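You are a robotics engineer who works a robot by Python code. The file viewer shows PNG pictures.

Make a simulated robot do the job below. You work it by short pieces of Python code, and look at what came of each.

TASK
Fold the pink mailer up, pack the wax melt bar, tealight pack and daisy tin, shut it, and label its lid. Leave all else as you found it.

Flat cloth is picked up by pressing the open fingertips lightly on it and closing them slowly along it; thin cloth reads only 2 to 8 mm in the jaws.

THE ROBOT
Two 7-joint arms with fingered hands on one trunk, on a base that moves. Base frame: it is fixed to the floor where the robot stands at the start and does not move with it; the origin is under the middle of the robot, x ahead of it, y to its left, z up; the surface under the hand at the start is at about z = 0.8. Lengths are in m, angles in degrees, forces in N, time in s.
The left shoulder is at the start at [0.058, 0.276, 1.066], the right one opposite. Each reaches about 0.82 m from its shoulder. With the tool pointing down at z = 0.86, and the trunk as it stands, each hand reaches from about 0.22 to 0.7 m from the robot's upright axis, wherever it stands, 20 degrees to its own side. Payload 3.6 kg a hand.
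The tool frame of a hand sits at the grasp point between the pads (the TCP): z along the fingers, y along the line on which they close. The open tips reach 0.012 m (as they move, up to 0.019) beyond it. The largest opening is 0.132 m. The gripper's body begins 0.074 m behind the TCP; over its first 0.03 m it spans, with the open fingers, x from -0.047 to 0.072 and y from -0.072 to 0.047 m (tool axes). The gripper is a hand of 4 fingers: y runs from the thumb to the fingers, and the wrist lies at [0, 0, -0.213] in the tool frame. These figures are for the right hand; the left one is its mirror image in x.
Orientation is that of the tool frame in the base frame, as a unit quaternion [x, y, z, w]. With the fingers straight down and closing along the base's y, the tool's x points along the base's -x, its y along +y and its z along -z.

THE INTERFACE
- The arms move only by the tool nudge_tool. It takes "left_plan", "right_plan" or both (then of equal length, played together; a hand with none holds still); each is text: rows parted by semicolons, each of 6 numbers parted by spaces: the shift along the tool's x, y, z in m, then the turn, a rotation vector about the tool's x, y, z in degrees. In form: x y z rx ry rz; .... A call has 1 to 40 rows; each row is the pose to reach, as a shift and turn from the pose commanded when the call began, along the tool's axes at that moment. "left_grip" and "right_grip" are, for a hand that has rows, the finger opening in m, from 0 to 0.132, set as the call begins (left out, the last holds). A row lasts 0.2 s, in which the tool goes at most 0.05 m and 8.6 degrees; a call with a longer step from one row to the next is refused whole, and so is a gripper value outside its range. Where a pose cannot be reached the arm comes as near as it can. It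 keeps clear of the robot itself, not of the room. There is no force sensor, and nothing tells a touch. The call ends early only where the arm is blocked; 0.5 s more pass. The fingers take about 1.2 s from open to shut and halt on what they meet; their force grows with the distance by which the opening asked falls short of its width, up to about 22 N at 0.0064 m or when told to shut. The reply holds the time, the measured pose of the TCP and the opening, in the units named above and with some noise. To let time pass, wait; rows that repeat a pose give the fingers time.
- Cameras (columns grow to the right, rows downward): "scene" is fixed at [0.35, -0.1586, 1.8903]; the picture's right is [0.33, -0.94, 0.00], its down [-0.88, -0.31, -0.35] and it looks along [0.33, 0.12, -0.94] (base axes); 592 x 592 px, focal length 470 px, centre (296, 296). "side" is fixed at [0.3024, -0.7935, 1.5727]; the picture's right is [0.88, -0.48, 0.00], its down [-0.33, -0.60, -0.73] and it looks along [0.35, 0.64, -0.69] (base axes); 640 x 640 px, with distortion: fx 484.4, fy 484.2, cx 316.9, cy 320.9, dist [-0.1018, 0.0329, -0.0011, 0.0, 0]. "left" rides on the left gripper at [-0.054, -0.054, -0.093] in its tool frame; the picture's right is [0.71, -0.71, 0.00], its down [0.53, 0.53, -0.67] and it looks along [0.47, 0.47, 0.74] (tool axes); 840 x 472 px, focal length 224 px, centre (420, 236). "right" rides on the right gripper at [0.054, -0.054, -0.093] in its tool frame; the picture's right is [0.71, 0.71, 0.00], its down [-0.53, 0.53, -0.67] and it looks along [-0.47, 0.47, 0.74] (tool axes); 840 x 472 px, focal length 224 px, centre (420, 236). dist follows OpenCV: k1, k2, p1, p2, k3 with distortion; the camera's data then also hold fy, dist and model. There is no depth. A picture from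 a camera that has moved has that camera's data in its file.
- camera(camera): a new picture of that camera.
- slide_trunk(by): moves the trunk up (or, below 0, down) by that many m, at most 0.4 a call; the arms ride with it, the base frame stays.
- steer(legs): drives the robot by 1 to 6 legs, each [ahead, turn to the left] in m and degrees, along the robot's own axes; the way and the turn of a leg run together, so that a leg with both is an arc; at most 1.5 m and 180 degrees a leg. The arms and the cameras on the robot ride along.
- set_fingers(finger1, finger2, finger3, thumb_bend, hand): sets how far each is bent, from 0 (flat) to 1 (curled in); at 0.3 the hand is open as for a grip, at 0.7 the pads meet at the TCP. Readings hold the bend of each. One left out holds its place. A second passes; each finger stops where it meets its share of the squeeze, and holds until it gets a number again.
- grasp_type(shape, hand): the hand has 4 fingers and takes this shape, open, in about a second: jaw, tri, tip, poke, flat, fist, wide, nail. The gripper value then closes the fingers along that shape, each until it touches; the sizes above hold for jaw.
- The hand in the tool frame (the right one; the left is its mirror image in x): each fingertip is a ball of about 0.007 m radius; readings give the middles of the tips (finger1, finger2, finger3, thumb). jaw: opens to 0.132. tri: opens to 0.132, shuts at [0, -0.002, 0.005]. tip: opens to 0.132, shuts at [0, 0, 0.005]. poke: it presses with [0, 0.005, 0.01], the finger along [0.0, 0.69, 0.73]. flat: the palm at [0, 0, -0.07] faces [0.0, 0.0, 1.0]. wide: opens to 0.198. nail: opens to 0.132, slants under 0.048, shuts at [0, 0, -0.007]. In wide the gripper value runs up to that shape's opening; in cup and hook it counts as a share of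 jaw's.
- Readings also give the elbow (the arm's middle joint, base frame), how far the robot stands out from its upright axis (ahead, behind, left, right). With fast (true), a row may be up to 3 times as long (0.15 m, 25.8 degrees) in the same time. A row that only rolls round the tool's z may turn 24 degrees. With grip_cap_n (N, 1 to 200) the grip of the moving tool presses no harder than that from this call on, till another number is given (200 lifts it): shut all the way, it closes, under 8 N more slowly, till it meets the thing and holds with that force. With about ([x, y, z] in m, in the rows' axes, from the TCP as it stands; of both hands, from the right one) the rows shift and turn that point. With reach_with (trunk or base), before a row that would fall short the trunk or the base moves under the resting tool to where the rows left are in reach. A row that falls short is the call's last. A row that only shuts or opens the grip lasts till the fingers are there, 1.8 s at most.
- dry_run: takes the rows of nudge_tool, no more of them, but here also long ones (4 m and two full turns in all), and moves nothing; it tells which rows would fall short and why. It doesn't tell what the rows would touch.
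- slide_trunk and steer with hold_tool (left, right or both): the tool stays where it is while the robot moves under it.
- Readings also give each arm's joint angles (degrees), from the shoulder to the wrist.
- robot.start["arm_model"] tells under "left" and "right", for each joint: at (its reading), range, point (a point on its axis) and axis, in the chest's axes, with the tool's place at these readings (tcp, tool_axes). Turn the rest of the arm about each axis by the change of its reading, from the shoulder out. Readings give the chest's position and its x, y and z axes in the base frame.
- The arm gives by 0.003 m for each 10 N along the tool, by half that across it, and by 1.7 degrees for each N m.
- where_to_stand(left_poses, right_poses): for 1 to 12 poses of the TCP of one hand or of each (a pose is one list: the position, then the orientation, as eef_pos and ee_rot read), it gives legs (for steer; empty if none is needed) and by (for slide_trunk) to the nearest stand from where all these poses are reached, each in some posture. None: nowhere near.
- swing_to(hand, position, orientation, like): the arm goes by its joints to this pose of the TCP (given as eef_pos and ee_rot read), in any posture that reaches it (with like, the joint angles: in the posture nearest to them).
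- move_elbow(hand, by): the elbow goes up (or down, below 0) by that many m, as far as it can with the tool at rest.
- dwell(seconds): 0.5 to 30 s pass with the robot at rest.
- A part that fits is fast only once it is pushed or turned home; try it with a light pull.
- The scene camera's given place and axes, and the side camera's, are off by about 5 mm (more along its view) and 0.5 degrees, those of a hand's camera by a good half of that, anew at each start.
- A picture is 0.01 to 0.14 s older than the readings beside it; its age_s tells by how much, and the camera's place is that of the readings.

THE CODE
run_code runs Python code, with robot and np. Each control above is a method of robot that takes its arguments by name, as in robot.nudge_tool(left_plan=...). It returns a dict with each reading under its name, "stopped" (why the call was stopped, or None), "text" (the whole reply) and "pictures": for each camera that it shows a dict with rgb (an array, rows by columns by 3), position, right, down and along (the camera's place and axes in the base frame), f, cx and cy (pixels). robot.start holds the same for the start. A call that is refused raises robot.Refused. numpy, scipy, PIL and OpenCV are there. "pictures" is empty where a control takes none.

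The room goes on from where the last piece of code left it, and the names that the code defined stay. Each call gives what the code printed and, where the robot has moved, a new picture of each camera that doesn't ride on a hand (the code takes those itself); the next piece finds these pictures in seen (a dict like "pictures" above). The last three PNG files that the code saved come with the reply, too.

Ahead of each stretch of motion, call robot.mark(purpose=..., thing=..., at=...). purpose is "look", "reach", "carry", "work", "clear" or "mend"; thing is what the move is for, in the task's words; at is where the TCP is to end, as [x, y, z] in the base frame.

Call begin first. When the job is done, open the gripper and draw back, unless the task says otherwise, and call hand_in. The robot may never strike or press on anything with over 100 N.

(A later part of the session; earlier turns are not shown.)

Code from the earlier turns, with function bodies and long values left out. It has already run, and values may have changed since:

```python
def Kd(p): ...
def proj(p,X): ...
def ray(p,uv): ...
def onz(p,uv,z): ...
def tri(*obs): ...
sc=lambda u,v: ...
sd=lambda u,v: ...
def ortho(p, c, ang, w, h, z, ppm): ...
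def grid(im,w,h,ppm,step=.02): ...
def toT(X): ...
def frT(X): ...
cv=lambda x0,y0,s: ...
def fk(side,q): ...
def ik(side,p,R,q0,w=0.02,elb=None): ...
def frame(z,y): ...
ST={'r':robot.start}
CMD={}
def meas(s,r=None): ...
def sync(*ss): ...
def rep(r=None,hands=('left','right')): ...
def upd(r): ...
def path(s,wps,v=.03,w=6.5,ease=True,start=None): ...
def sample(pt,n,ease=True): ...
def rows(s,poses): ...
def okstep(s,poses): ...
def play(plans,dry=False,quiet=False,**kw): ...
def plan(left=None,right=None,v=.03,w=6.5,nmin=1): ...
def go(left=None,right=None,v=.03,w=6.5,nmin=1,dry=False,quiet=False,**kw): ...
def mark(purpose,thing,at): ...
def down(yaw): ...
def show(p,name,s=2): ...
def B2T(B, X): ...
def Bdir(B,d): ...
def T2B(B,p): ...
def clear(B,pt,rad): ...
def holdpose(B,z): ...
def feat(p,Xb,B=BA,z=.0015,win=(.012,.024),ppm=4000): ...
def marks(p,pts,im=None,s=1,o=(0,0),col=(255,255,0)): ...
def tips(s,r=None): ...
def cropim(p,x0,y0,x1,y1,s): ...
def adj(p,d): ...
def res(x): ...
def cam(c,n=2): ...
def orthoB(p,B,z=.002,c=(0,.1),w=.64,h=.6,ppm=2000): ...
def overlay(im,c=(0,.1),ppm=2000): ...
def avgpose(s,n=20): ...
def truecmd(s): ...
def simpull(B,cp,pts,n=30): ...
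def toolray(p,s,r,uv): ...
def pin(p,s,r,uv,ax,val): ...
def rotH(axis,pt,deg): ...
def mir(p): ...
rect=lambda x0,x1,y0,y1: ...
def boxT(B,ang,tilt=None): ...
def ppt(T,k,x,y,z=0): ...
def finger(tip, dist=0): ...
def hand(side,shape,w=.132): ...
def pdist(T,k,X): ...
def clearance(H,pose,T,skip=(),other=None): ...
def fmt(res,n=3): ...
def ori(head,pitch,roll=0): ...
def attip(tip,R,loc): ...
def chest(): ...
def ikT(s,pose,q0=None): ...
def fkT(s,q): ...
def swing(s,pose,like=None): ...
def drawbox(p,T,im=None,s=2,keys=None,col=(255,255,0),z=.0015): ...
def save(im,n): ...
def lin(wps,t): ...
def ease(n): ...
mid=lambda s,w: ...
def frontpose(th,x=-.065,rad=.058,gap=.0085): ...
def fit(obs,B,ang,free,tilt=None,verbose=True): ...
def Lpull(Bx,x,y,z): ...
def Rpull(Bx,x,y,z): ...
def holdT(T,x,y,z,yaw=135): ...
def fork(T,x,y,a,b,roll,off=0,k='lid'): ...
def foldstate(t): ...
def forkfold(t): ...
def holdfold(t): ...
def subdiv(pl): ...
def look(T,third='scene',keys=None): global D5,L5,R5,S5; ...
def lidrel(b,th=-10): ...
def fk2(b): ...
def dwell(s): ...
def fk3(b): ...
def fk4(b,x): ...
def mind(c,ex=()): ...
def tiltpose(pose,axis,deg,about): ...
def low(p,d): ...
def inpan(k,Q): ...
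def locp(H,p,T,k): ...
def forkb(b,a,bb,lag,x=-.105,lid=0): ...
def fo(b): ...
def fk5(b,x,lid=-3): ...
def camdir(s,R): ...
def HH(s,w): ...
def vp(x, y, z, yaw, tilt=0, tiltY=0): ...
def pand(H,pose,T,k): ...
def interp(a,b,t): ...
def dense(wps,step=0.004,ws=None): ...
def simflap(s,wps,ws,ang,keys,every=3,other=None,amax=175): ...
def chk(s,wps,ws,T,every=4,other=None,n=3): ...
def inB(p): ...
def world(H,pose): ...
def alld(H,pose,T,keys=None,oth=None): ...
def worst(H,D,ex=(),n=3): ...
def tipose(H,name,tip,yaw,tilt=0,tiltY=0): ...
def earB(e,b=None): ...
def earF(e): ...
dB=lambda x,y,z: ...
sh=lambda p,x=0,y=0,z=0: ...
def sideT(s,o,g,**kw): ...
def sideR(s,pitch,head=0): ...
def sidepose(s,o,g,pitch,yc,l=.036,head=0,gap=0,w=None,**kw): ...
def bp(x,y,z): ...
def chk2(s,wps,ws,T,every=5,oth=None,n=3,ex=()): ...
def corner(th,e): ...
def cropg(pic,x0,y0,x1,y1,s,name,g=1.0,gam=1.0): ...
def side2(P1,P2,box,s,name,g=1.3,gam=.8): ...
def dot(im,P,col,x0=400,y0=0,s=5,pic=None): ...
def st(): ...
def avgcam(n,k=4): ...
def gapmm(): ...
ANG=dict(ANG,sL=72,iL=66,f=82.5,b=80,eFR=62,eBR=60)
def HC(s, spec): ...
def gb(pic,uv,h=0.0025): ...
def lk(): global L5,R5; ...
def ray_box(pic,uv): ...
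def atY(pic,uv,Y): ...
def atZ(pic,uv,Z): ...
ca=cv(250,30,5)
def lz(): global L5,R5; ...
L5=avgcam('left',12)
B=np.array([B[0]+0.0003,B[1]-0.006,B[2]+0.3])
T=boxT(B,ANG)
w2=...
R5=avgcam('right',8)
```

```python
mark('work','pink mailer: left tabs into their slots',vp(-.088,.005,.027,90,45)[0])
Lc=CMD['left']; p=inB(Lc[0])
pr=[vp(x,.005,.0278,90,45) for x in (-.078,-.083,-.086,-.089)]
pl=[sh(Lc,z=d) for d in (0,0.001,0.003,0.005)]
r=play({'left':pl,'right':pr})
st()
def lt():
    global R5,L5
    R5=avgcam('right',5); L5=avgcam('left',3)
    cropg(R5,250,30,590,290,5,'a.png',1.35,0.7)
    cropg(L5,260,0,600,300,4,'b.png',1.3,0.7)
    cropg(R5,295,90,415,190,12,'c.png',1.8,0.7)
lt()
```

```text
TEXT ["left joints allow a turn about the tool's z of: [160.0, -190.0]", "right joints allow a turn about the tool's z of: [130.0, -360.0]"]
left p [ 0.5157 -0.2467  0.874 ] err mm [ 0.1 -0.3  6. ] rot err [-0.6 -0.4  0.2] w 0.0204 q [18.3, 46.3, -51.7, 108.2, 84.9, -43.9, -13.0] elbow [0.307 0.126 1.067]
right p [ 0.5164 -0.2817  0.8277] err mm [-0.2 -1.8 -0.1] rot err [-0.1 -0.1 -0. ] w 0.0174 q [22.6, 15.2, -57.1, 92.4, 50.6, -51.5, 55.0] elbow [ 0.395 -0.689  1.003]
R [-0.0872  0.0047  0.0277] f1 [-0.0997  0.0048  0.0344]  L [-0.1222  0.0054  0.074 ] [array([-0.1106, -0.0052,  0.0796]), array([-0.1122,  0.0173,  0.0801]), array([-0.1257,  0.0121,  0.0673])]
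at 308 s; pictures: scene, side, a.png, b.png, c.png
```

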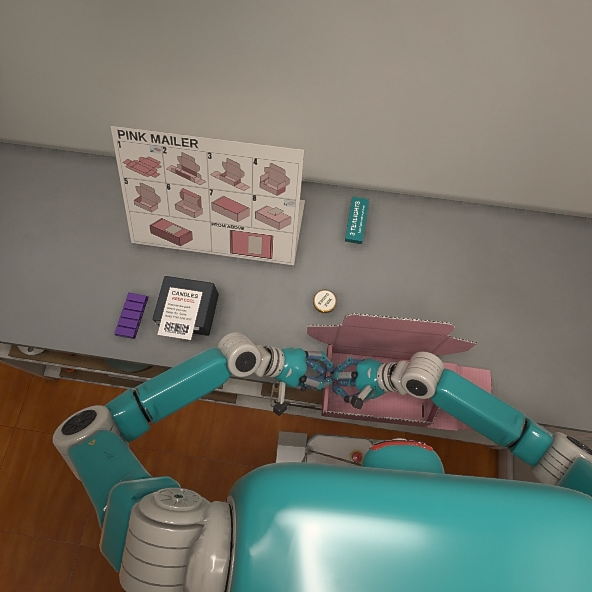

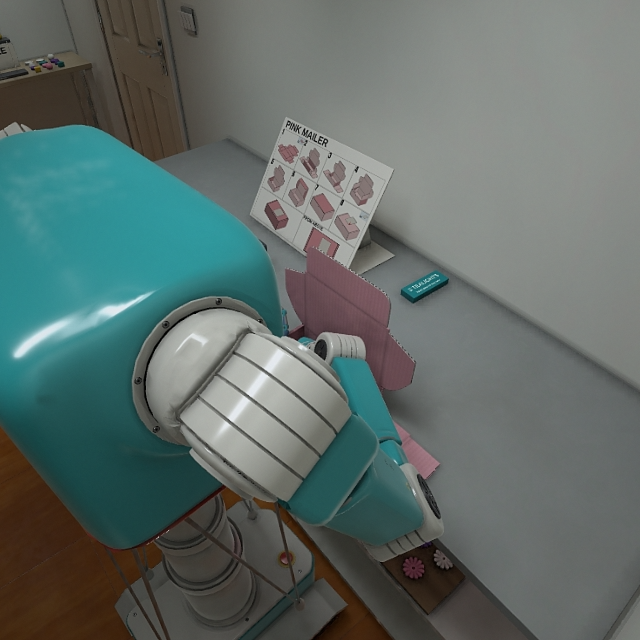

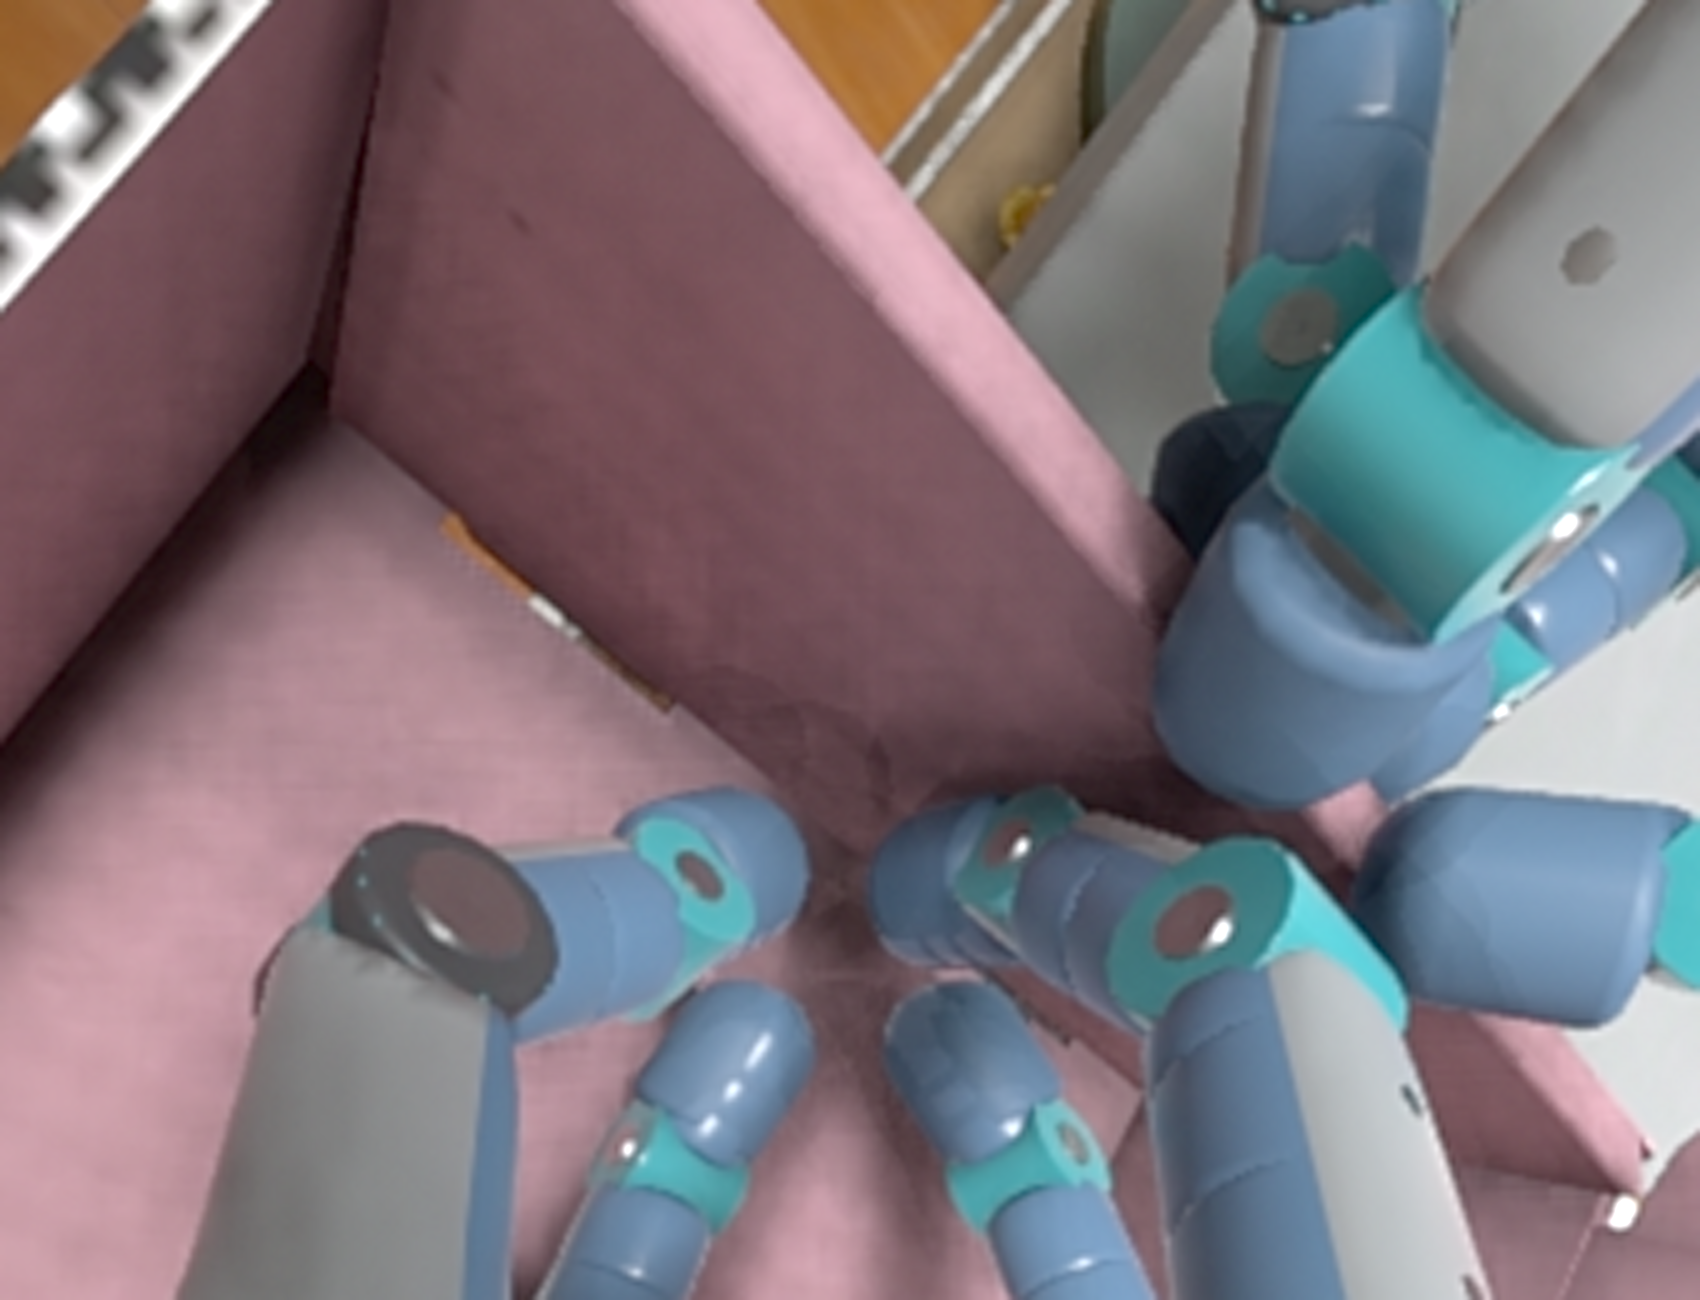

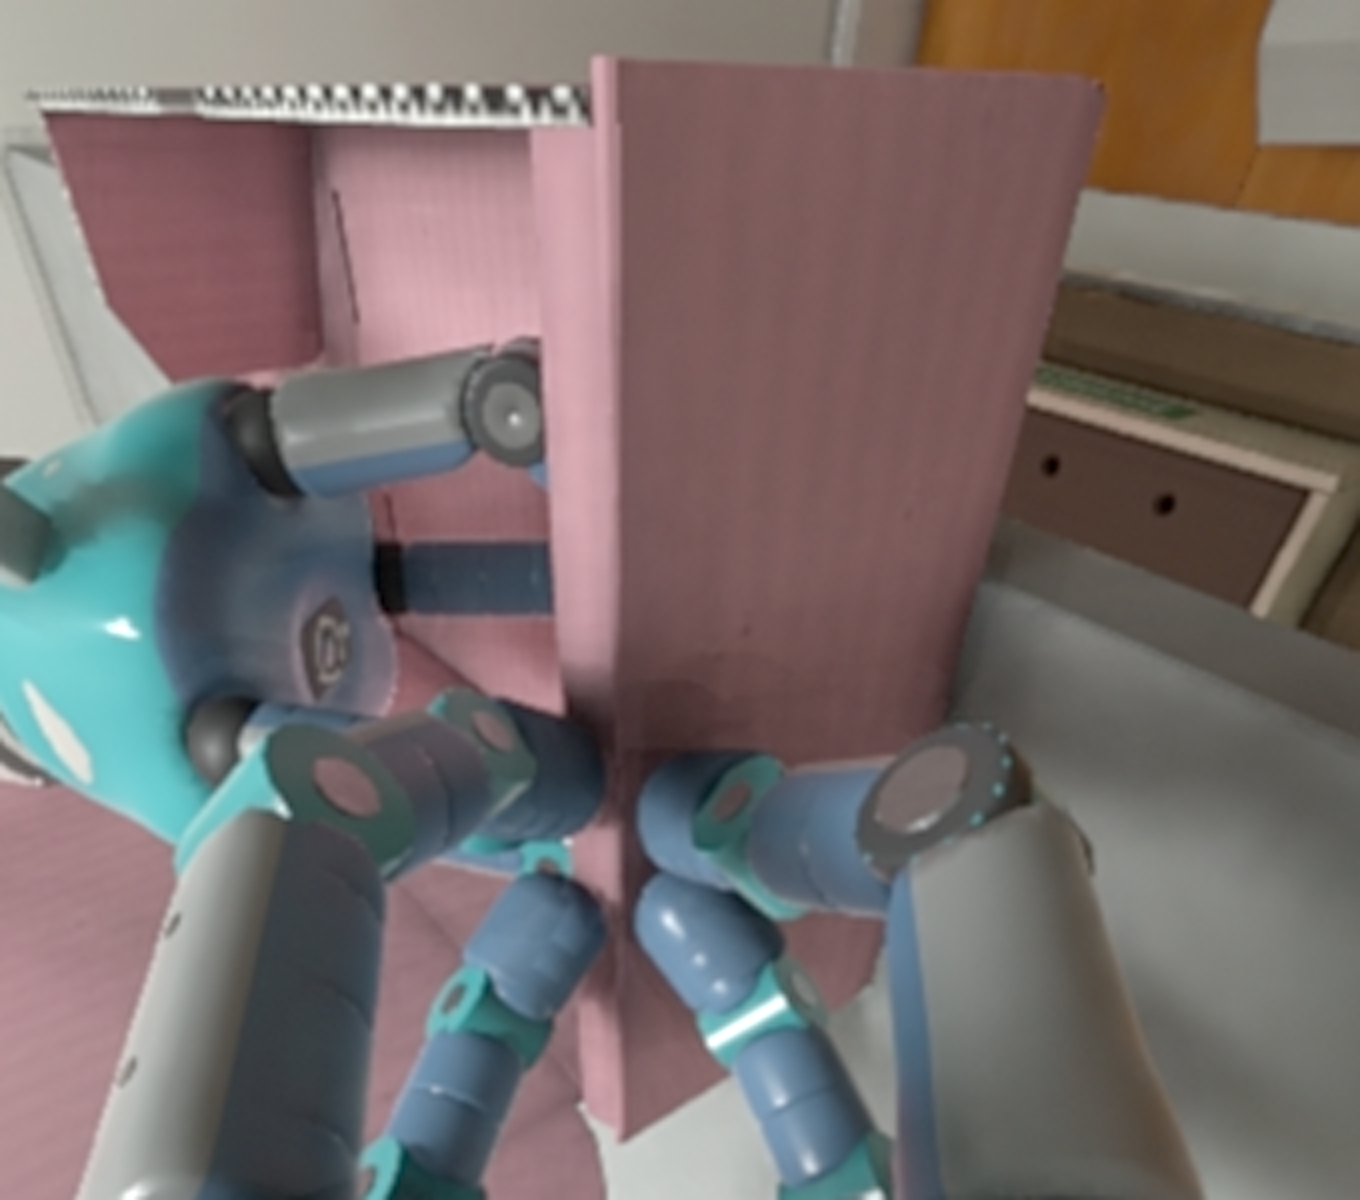

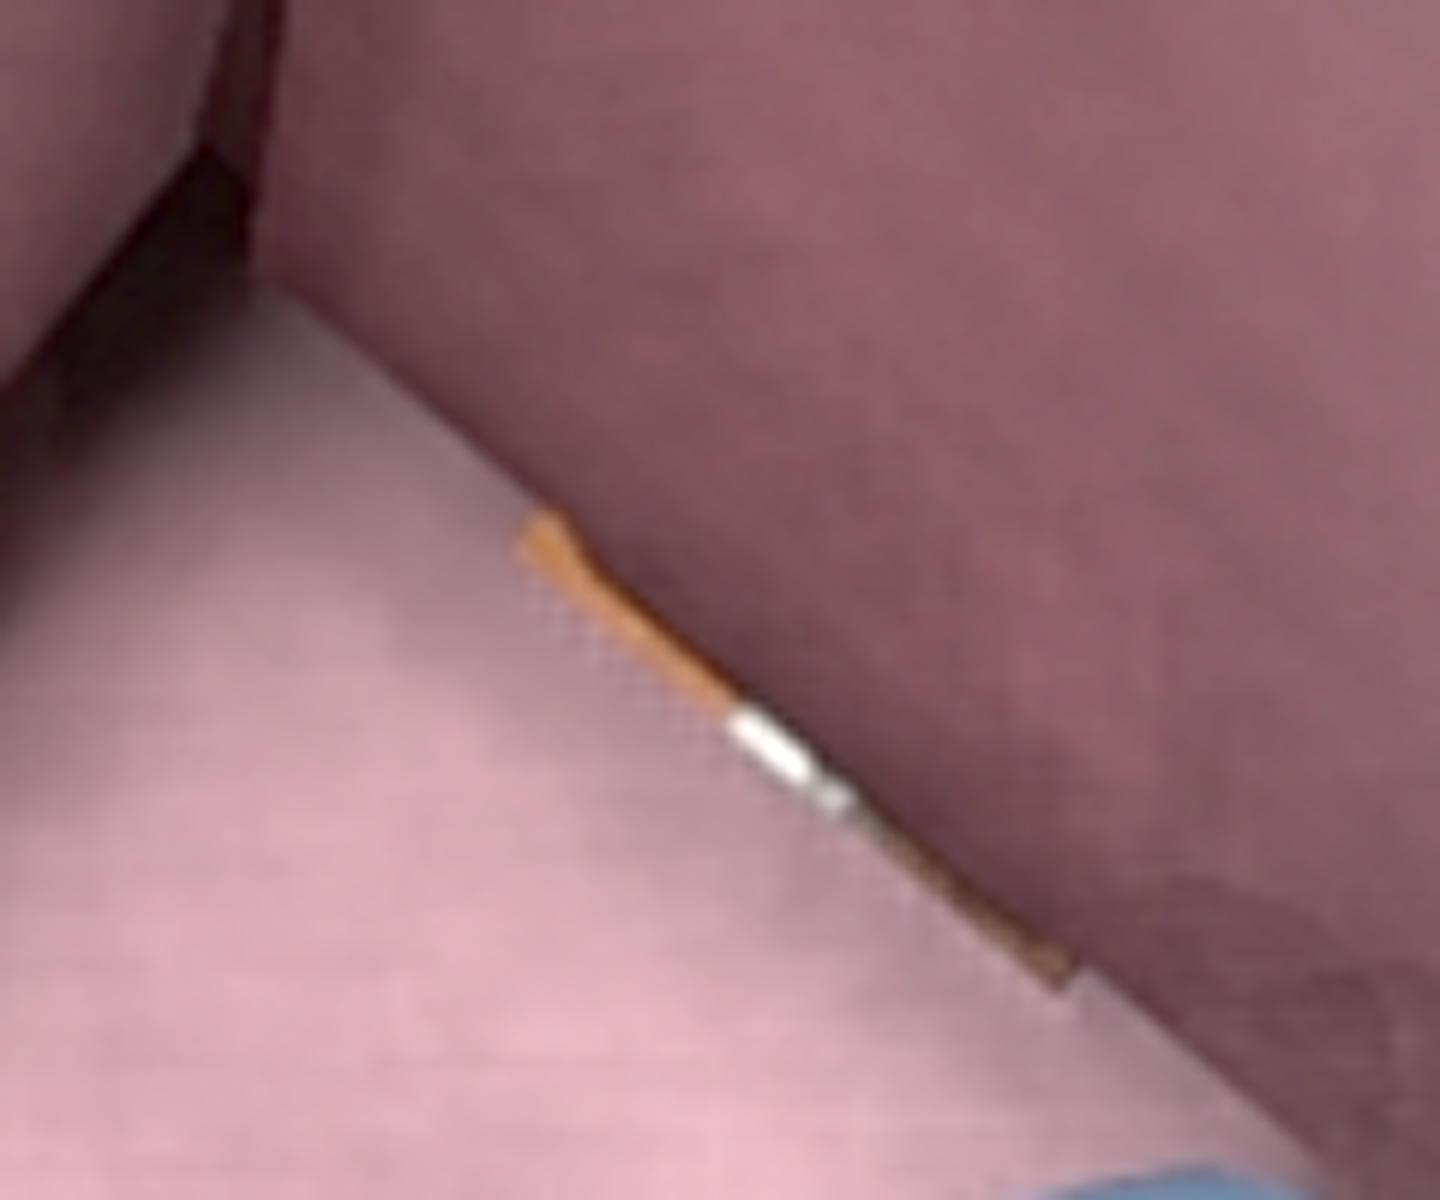

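```python
Lc=CMD['left']
r=play({'left':[sh(Lc,z=-0.004),sh(Lc,z=-0.006),sh(Lc,z=-0.006)],'right':[vp(-.0905,.005,.027,90,45)]*3})
st()
R6=avgcam('right',3); cropg(R6,295,90,415,190,12,'b.png',1.8,0.7)
mark('clear','pink mailer: check the left tabs hold',vp(-.075,.005,.030,90,45)[0])
Lc=CMD['left']
r=play({'left':[sh(Lc,z=0.002),sh(Lc,z=0.006),sh(Lc,z=0.009)],'right':[vp(-.085,.005,.028,90,45),vp(-.079,.005,.029,90,45),vp(-.075,.005,.030,90,45)]})
st()
R5=avgcam('right',5)
cropg(R5,250,30,590,290,5,'a.png',1.35,0.7)
cropg(R5,305,70,425,170,12,'c.png',1.8,0.7)
```

```text
TEXT ["left joints allow a turn about the tool's z of: [160.0, -190.0]", "right joints allow a turn about the tool's z of: [120.0, -360.0]"]
left p [ 0.5157 -0.2466  0.8737] err mm [ 0.2 -0.2 11.7] rot err [-0.8 -0.5  0. ] w 0.0205 q [18.1, 46.2, -51.5, 107.8, 85.7, -43.7, -14.0] elbow [0.307 0.124 1.067]
right p [ 0.519  -0.2815  0.8264] err mm [ 2.4 -3.1 -0.6] rot err [ 0.4 -0.1  0. ] w 0.0174 q [22.5, 15.2, -57.1, 92.1, 50.9, -51.1, 54.6] elbow [ 0.39  -0.689  1.002]
R [-0.0873  0.0073  0.0264] f1 [-0.0999  0.0075  0.0326]  L [-0.1223  0.0054  0.0737] [array([-0.1108, -0.0053,  0.0794]), array([-0.1123,  0.0173,  0.0799]), array([-0.1257,  0.0122,  0.067 ])]
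TEXT ["left joints allow a turn about the tool's z of: [160.0, -190.0]", "right joints allow a turn about the tool's z of: [140.0, -360.0]"]
left p [ 0.5181 -0.2459  0.874 ] err mm [2.5 0.5 3. ] rot err [-0.3 -0.1  0. ] w 0.0199 q [18.4, 46.3, -51.8, 108.5, 84.4, -44.0, -12.2] elbow [0.306 0.125 1.069]
right p [ 0.518  -0.2932  0.8305] err mm [0.8 0.7 0.5] rot err [ 0.1  0.  -0. ] w 0.018 q [22.0, 17.1, -56.6, 94.4, 51.4, -51.9, 54.6] elbow [ 0.39  -0.698  1.005]
R [-0.0756  0.0059  0.0305] f1 [-0.0921  0.006   0.0391]  L [-0.1229  0.0078  0.074 ] [array([-0.1113, -0.0028,  0.0796]), array([-0.1128,  0.0197,  0.08  ]), array([-0.1264,  0.0145,  0.0673])]
at 311 s; pictures: scene, side, b.png, a.png, c.png
```

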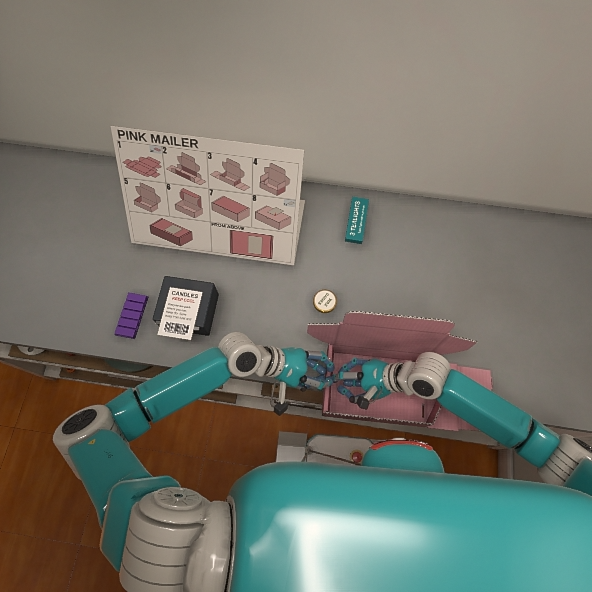

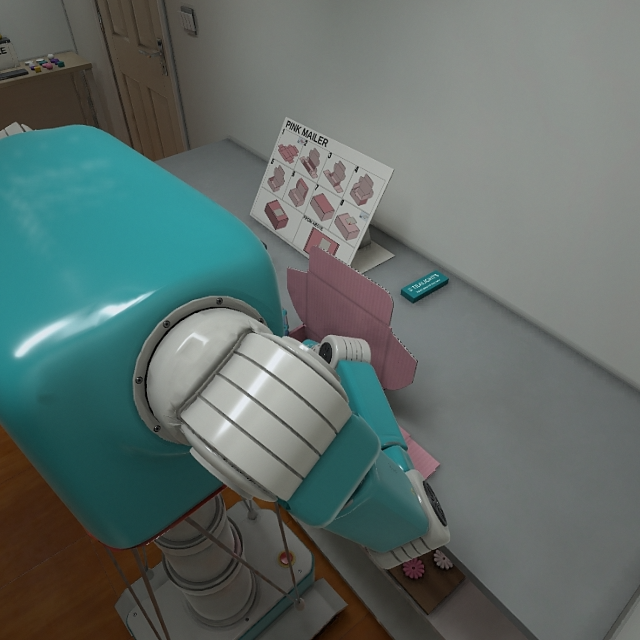

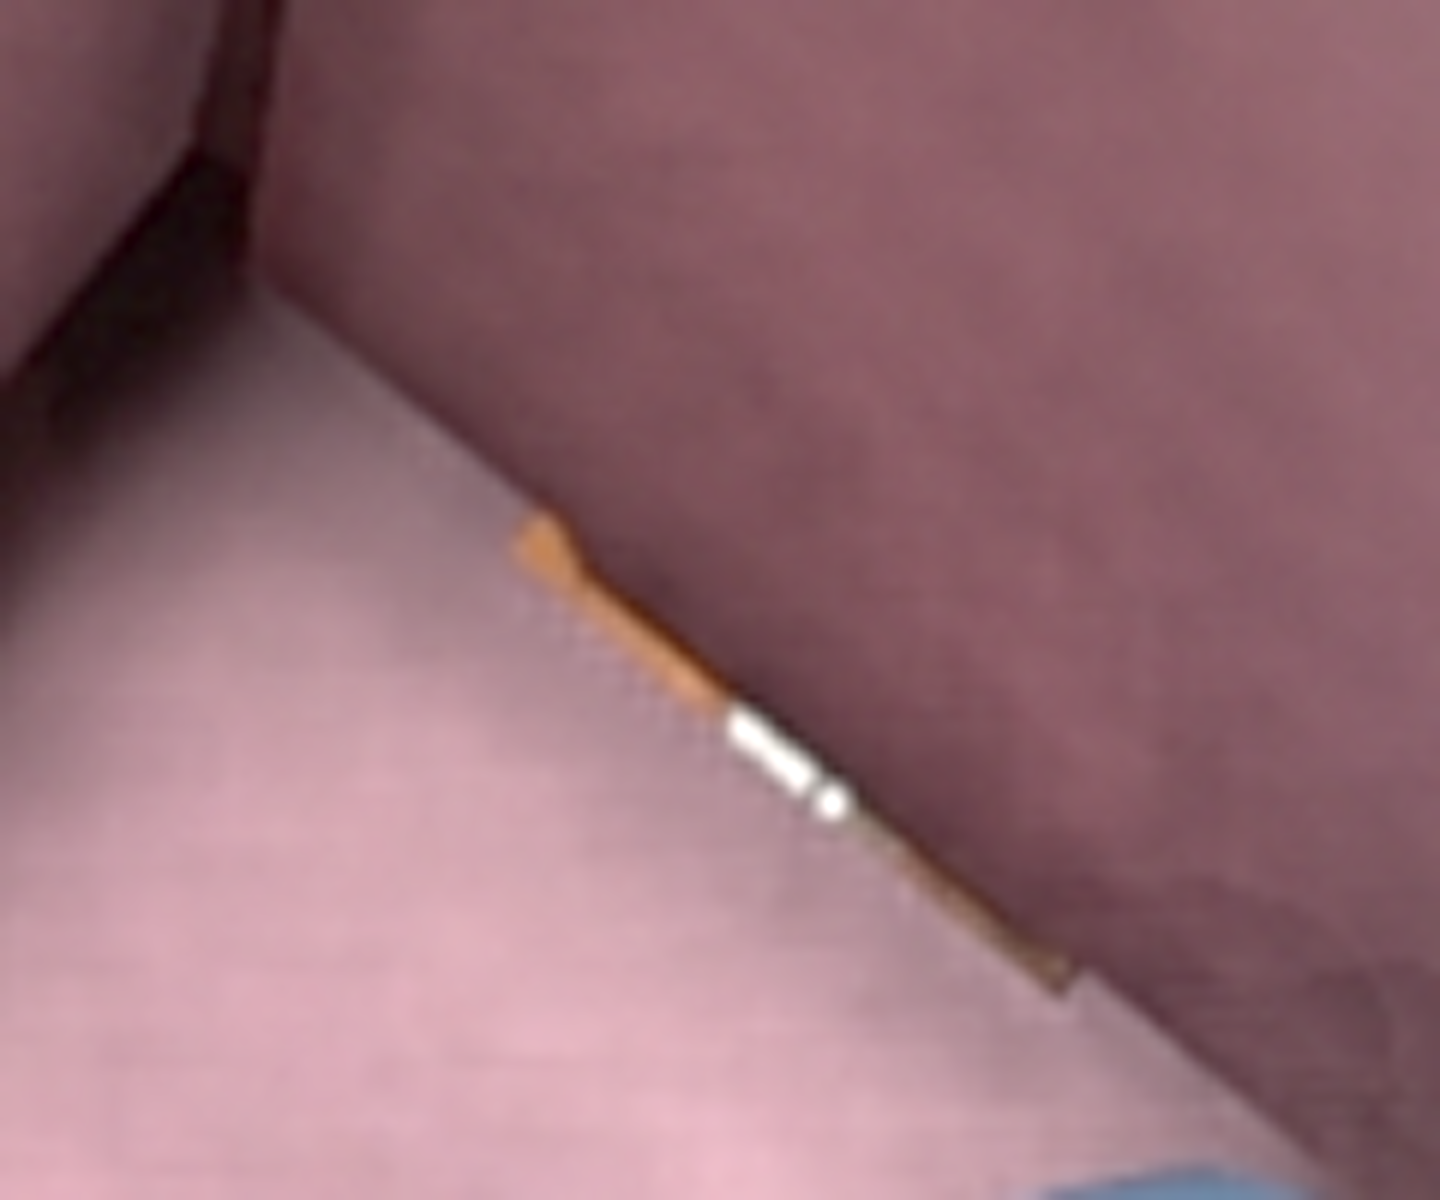

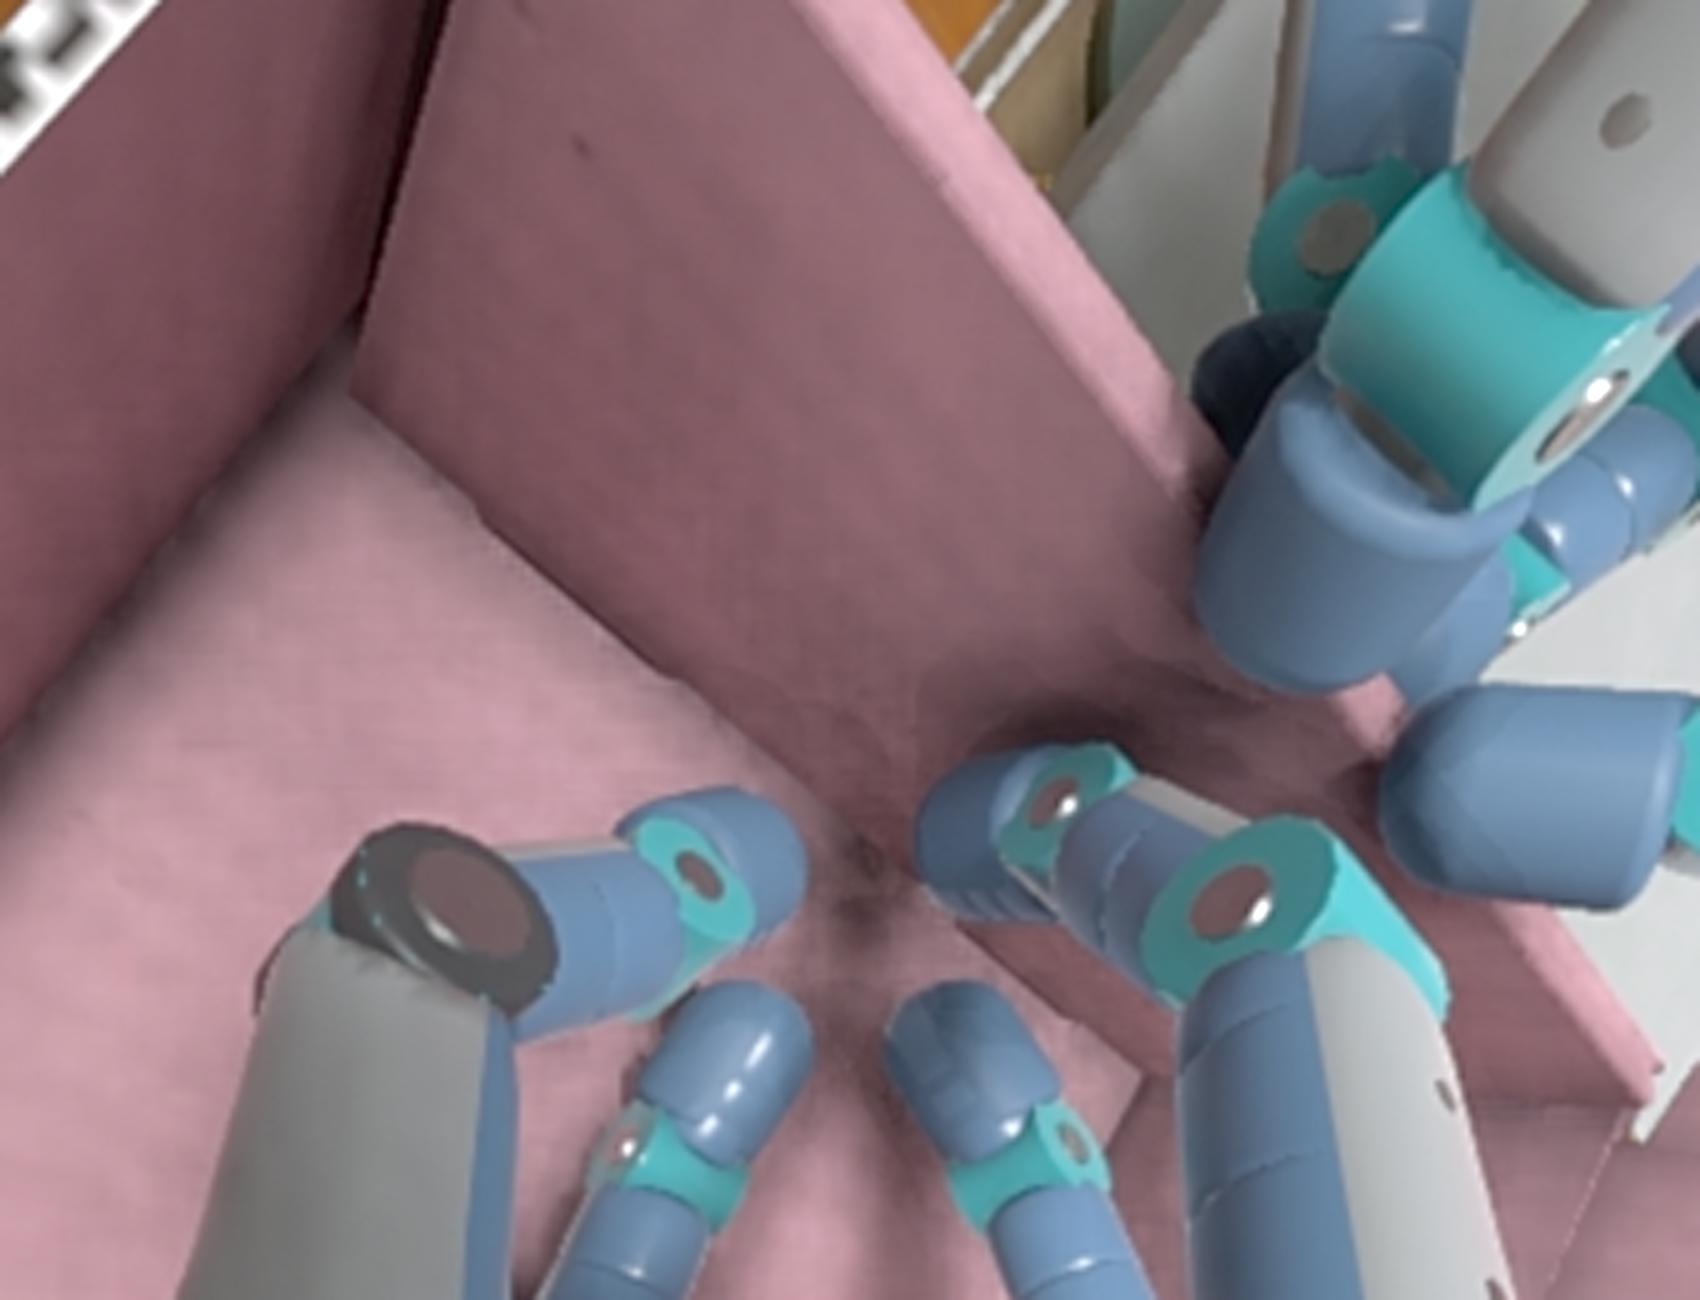

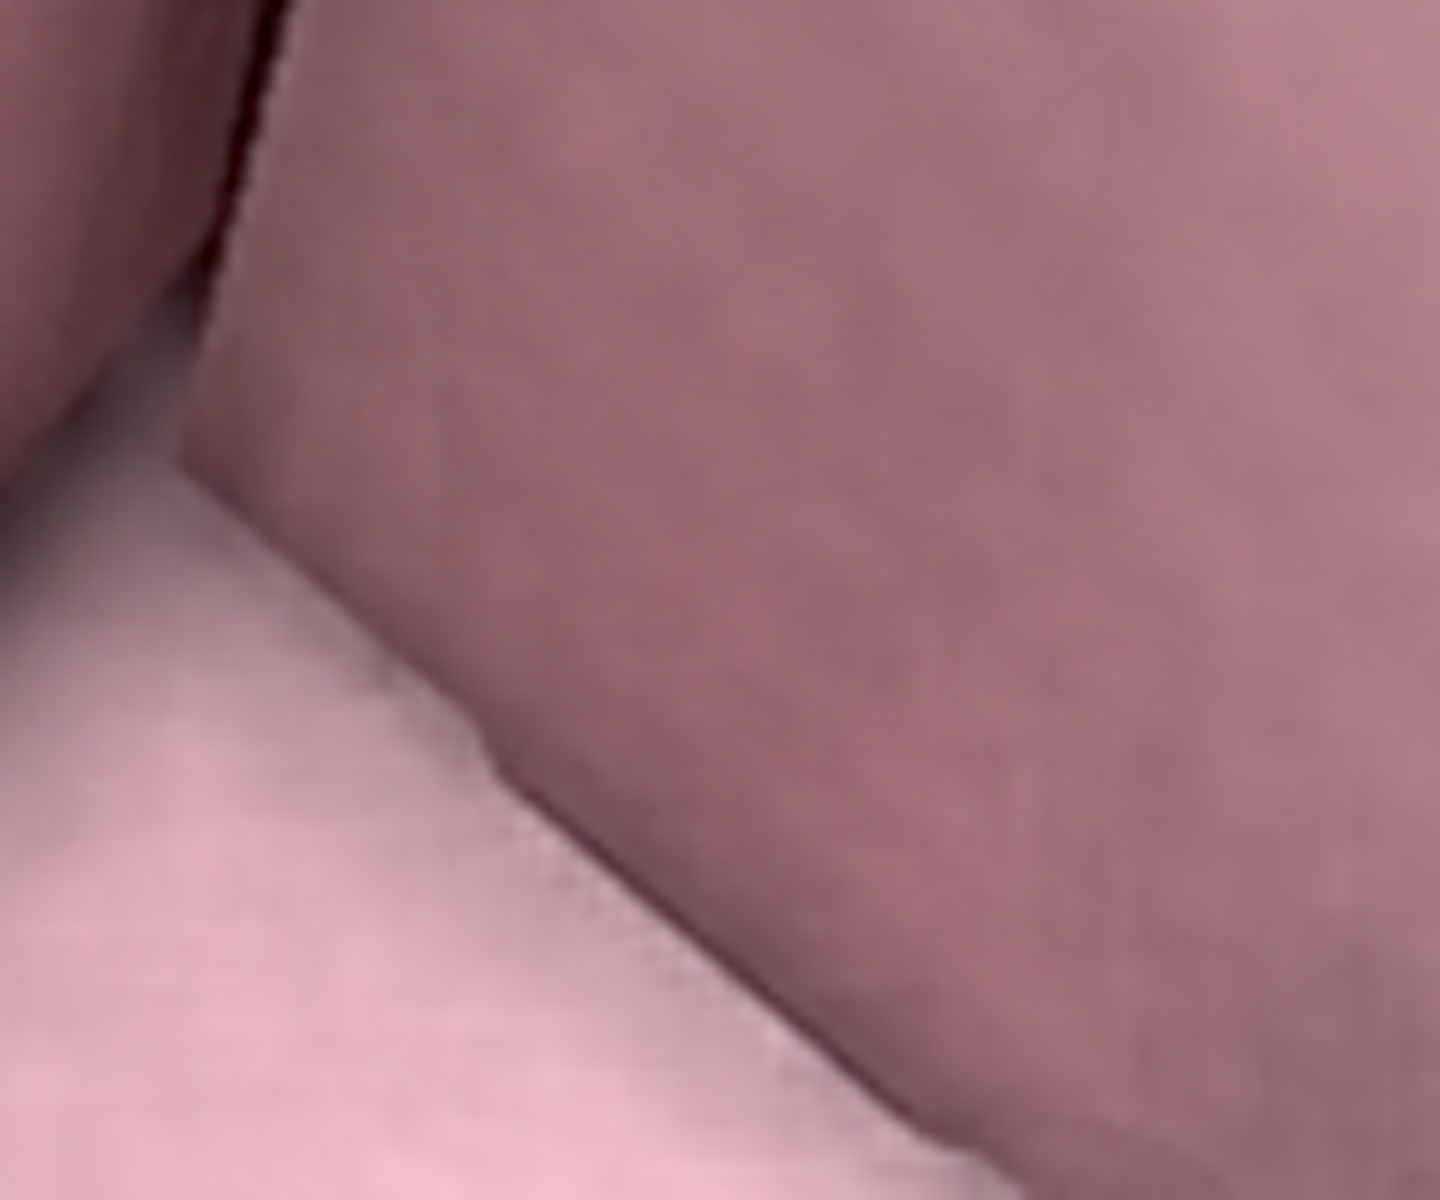

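```python
c12=cv(305,70,12); d12=cv(295,90,12)
print('now corner',atZ(R5,c12(178,462),0.004),'tab',atZ(R5,c12(500,775),0.0025),atZ(R5,c12(930,1140),0.0025),'crease',atZ(R5,c12(0,490),0.0025),atZ(R5,c12(215,215),0.0025))
print('top in',atZ(R5,ca(795,0),0.0738),'top out',atZ(R5,ca(905,0),0.0738))
print('in-slot corner',atZ(R6,d12(245,275),0.004),'ear corner',atZ(R6,d12(200,155),0.0025),'slot',atZ(R6,d12(510,550),0.0025),atZ(R6,d12(1060,995),0.0025),'tab',atZ(R6,d12(580,575),0.0),'foot',atZ(R6,d12(545,512),0.004))
cropg(R6,250,30,590,290,5,'a.png',1.35,0.7)
L5=avgcam('left',3); cropg(L5,260,0,600,300,4,'b.png',1.3,0.7)
```

```text
now corner [-0.0996 -0.0672  0.004 ] tab [-0.0989 -0.0503  0.0025] [-0.0991 -0.0251  0.0025] crease [-0.094  -0.0717  0.0025] [-0.1099 -0.0719  0.0025]
top in [-0.1077 -0.0536  0.0738] top out [-0.1141 -0.0491  0.0738]
in-slot corner [-0.1077 -0.0671  0.004 ] ear corner [-0.1111 -0.0711  0.0025] slot [-0.1065 -0.0534  0.0025] [-0.107  -0.0225  0.0025] tab [-0.1086 -0.0506  0.    ] foot [-0.1083 -0.0531  0.004 ]
at 311 s; pictures: a.png, b.png
```

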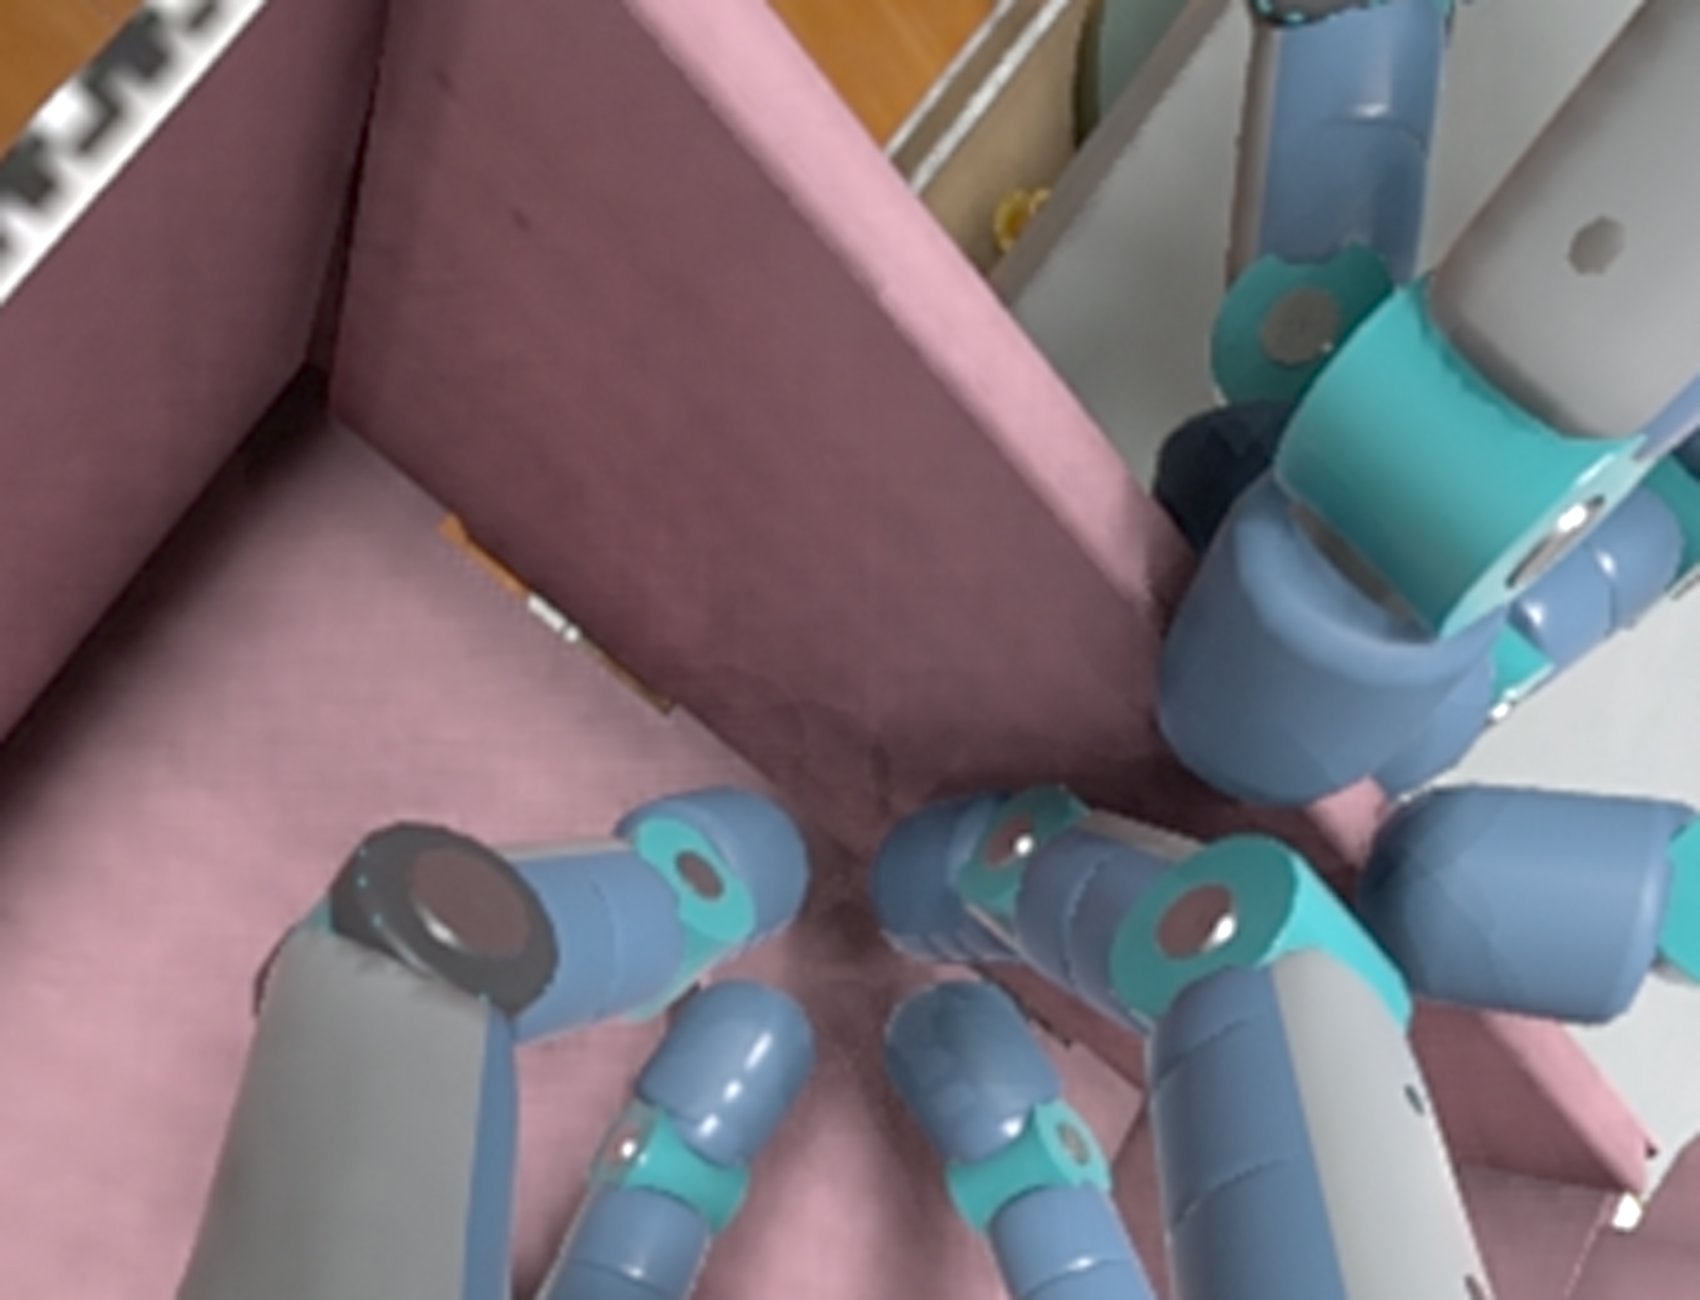

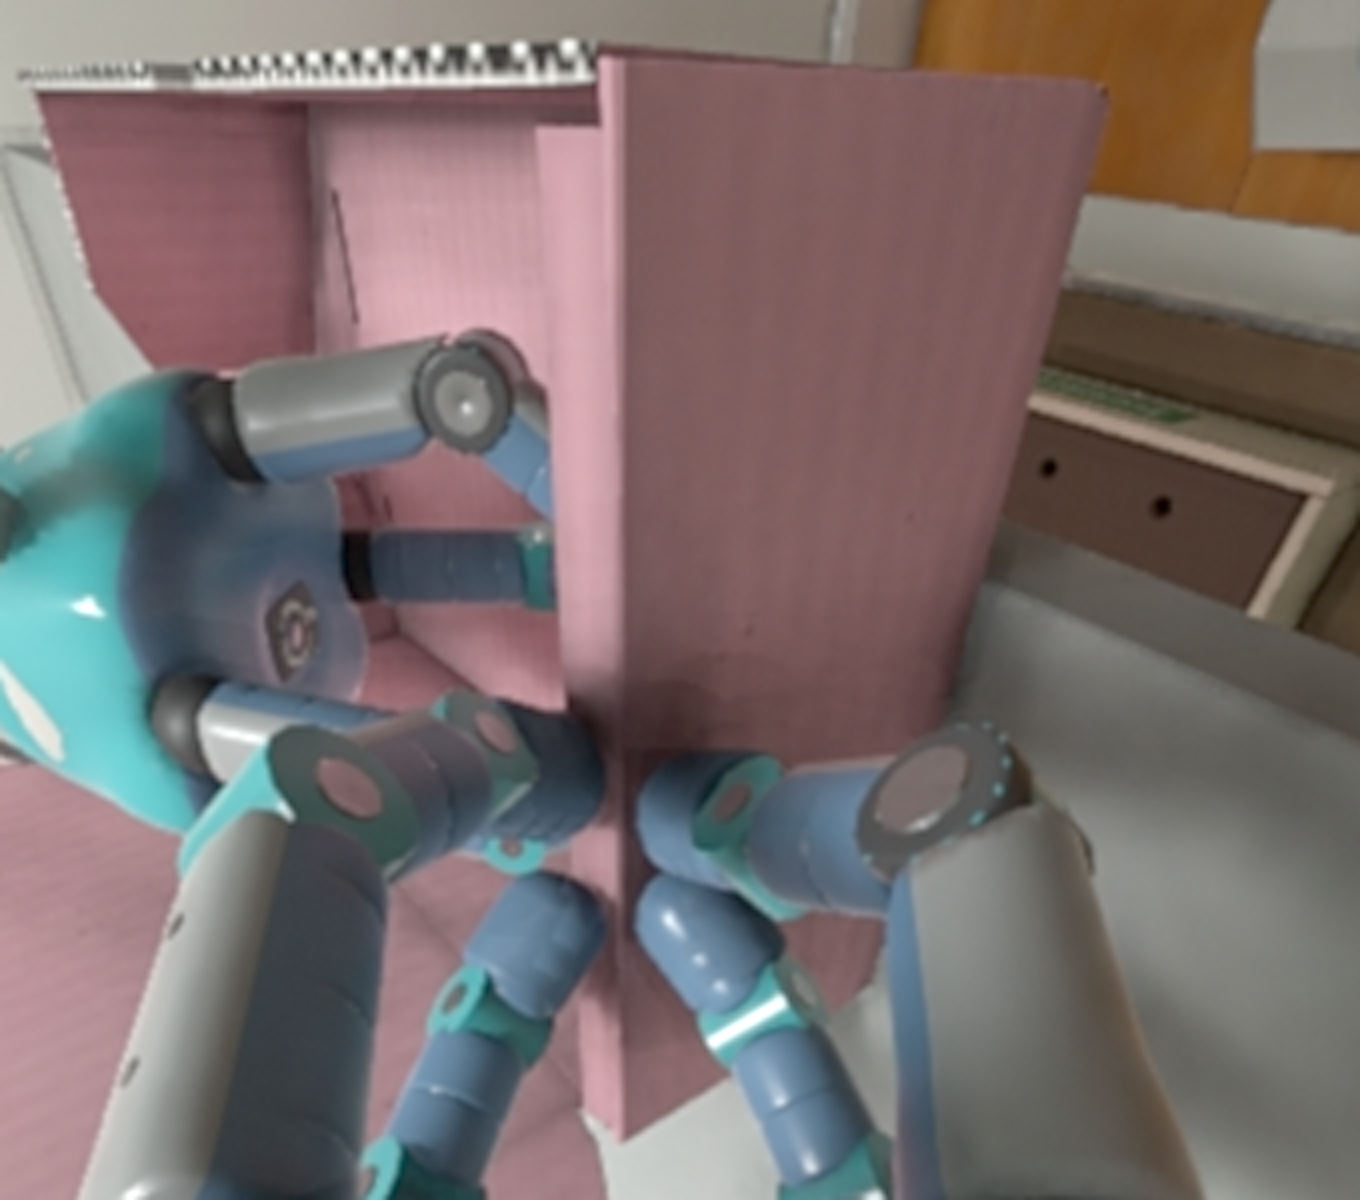

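```python
mark('mend','pink mailer: left tabs into their slots again',vp(-.088,.007,.027,90,45)[0])
Lc=CMD['left']; print(inB(Lc[0]))
pr=[vp(x,.007,z,90,45) for x,z in ((-.081,.030),(-.086,.029),(-.0885,.0285),(-.0885,.0275),(-.0885,.027),(-.0885,.027))]
pl=[sh(Lc,y=0.002,z=d) for d in (0,0,-0.002,-0.007,-0.012,-0.013)]
r=play({'left':pl,'right':pr})
st(); print(ST['r']['left_fingertips'])
R5=avgcam('right',5); L5=avgcam('left',6)
cropg(R5,250,30,590,290,5,'a.png',1.35,0.7)
cropg(L5,370,0,470,300,5,'b.png',1.5,0.7)
cropg(R5,295,90,415,190,12,'c.png',1.8,0.7)
```

```text
[-0.1225  0.0053  0.071 ]
TEXT ["left joints allow a turn about the tool's z of: [150.0, -190.0]", "right joints allow a turn about the tool's z of: [130.0, -360.0]"]
left p [ 0.5177 -0.2464  0.871 ] err mm [ 0.1 -0.  13. ] rot err [-1.  -0.7 -0.3] w 0.0187 q [18.1, 45.8, -51.5, 107.0, 86.3, -43.7, -15.3] elbow [0.306 0.123 1.064]
right p [ 0.5191 -0.283   0.8276] err mm [ 0.5 -2.7  0.6] rot err [ 0.2 -0.1  0. ] w 0.0174 q [22.7, 15.3, -56.8, 91.9, 51.3, -51.2, 54.1] elbow [ 0.395 -0.69   1.004]
R [-0.0858  0.0073  0.0276] f1 [-0.0984  0.0075  0.0341]  L [-0.1225  0.0074  0.071 ] [array([-0.1116, -0.0053,  0.0774]), array([-0.1103,  0.0193,  0.0779]), array([-0.1259,  0.0143,  0.0655])]
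[[-0.0173, -0.0009, 0.0045], [-0.0008, 0.0174, 0.0058], [0.0094, 0.0003, 0.0007], [0.0002, -0.0111, 0.0035]]
at 312 s; pictures: scene, side, a.png, b.png, c.png
```

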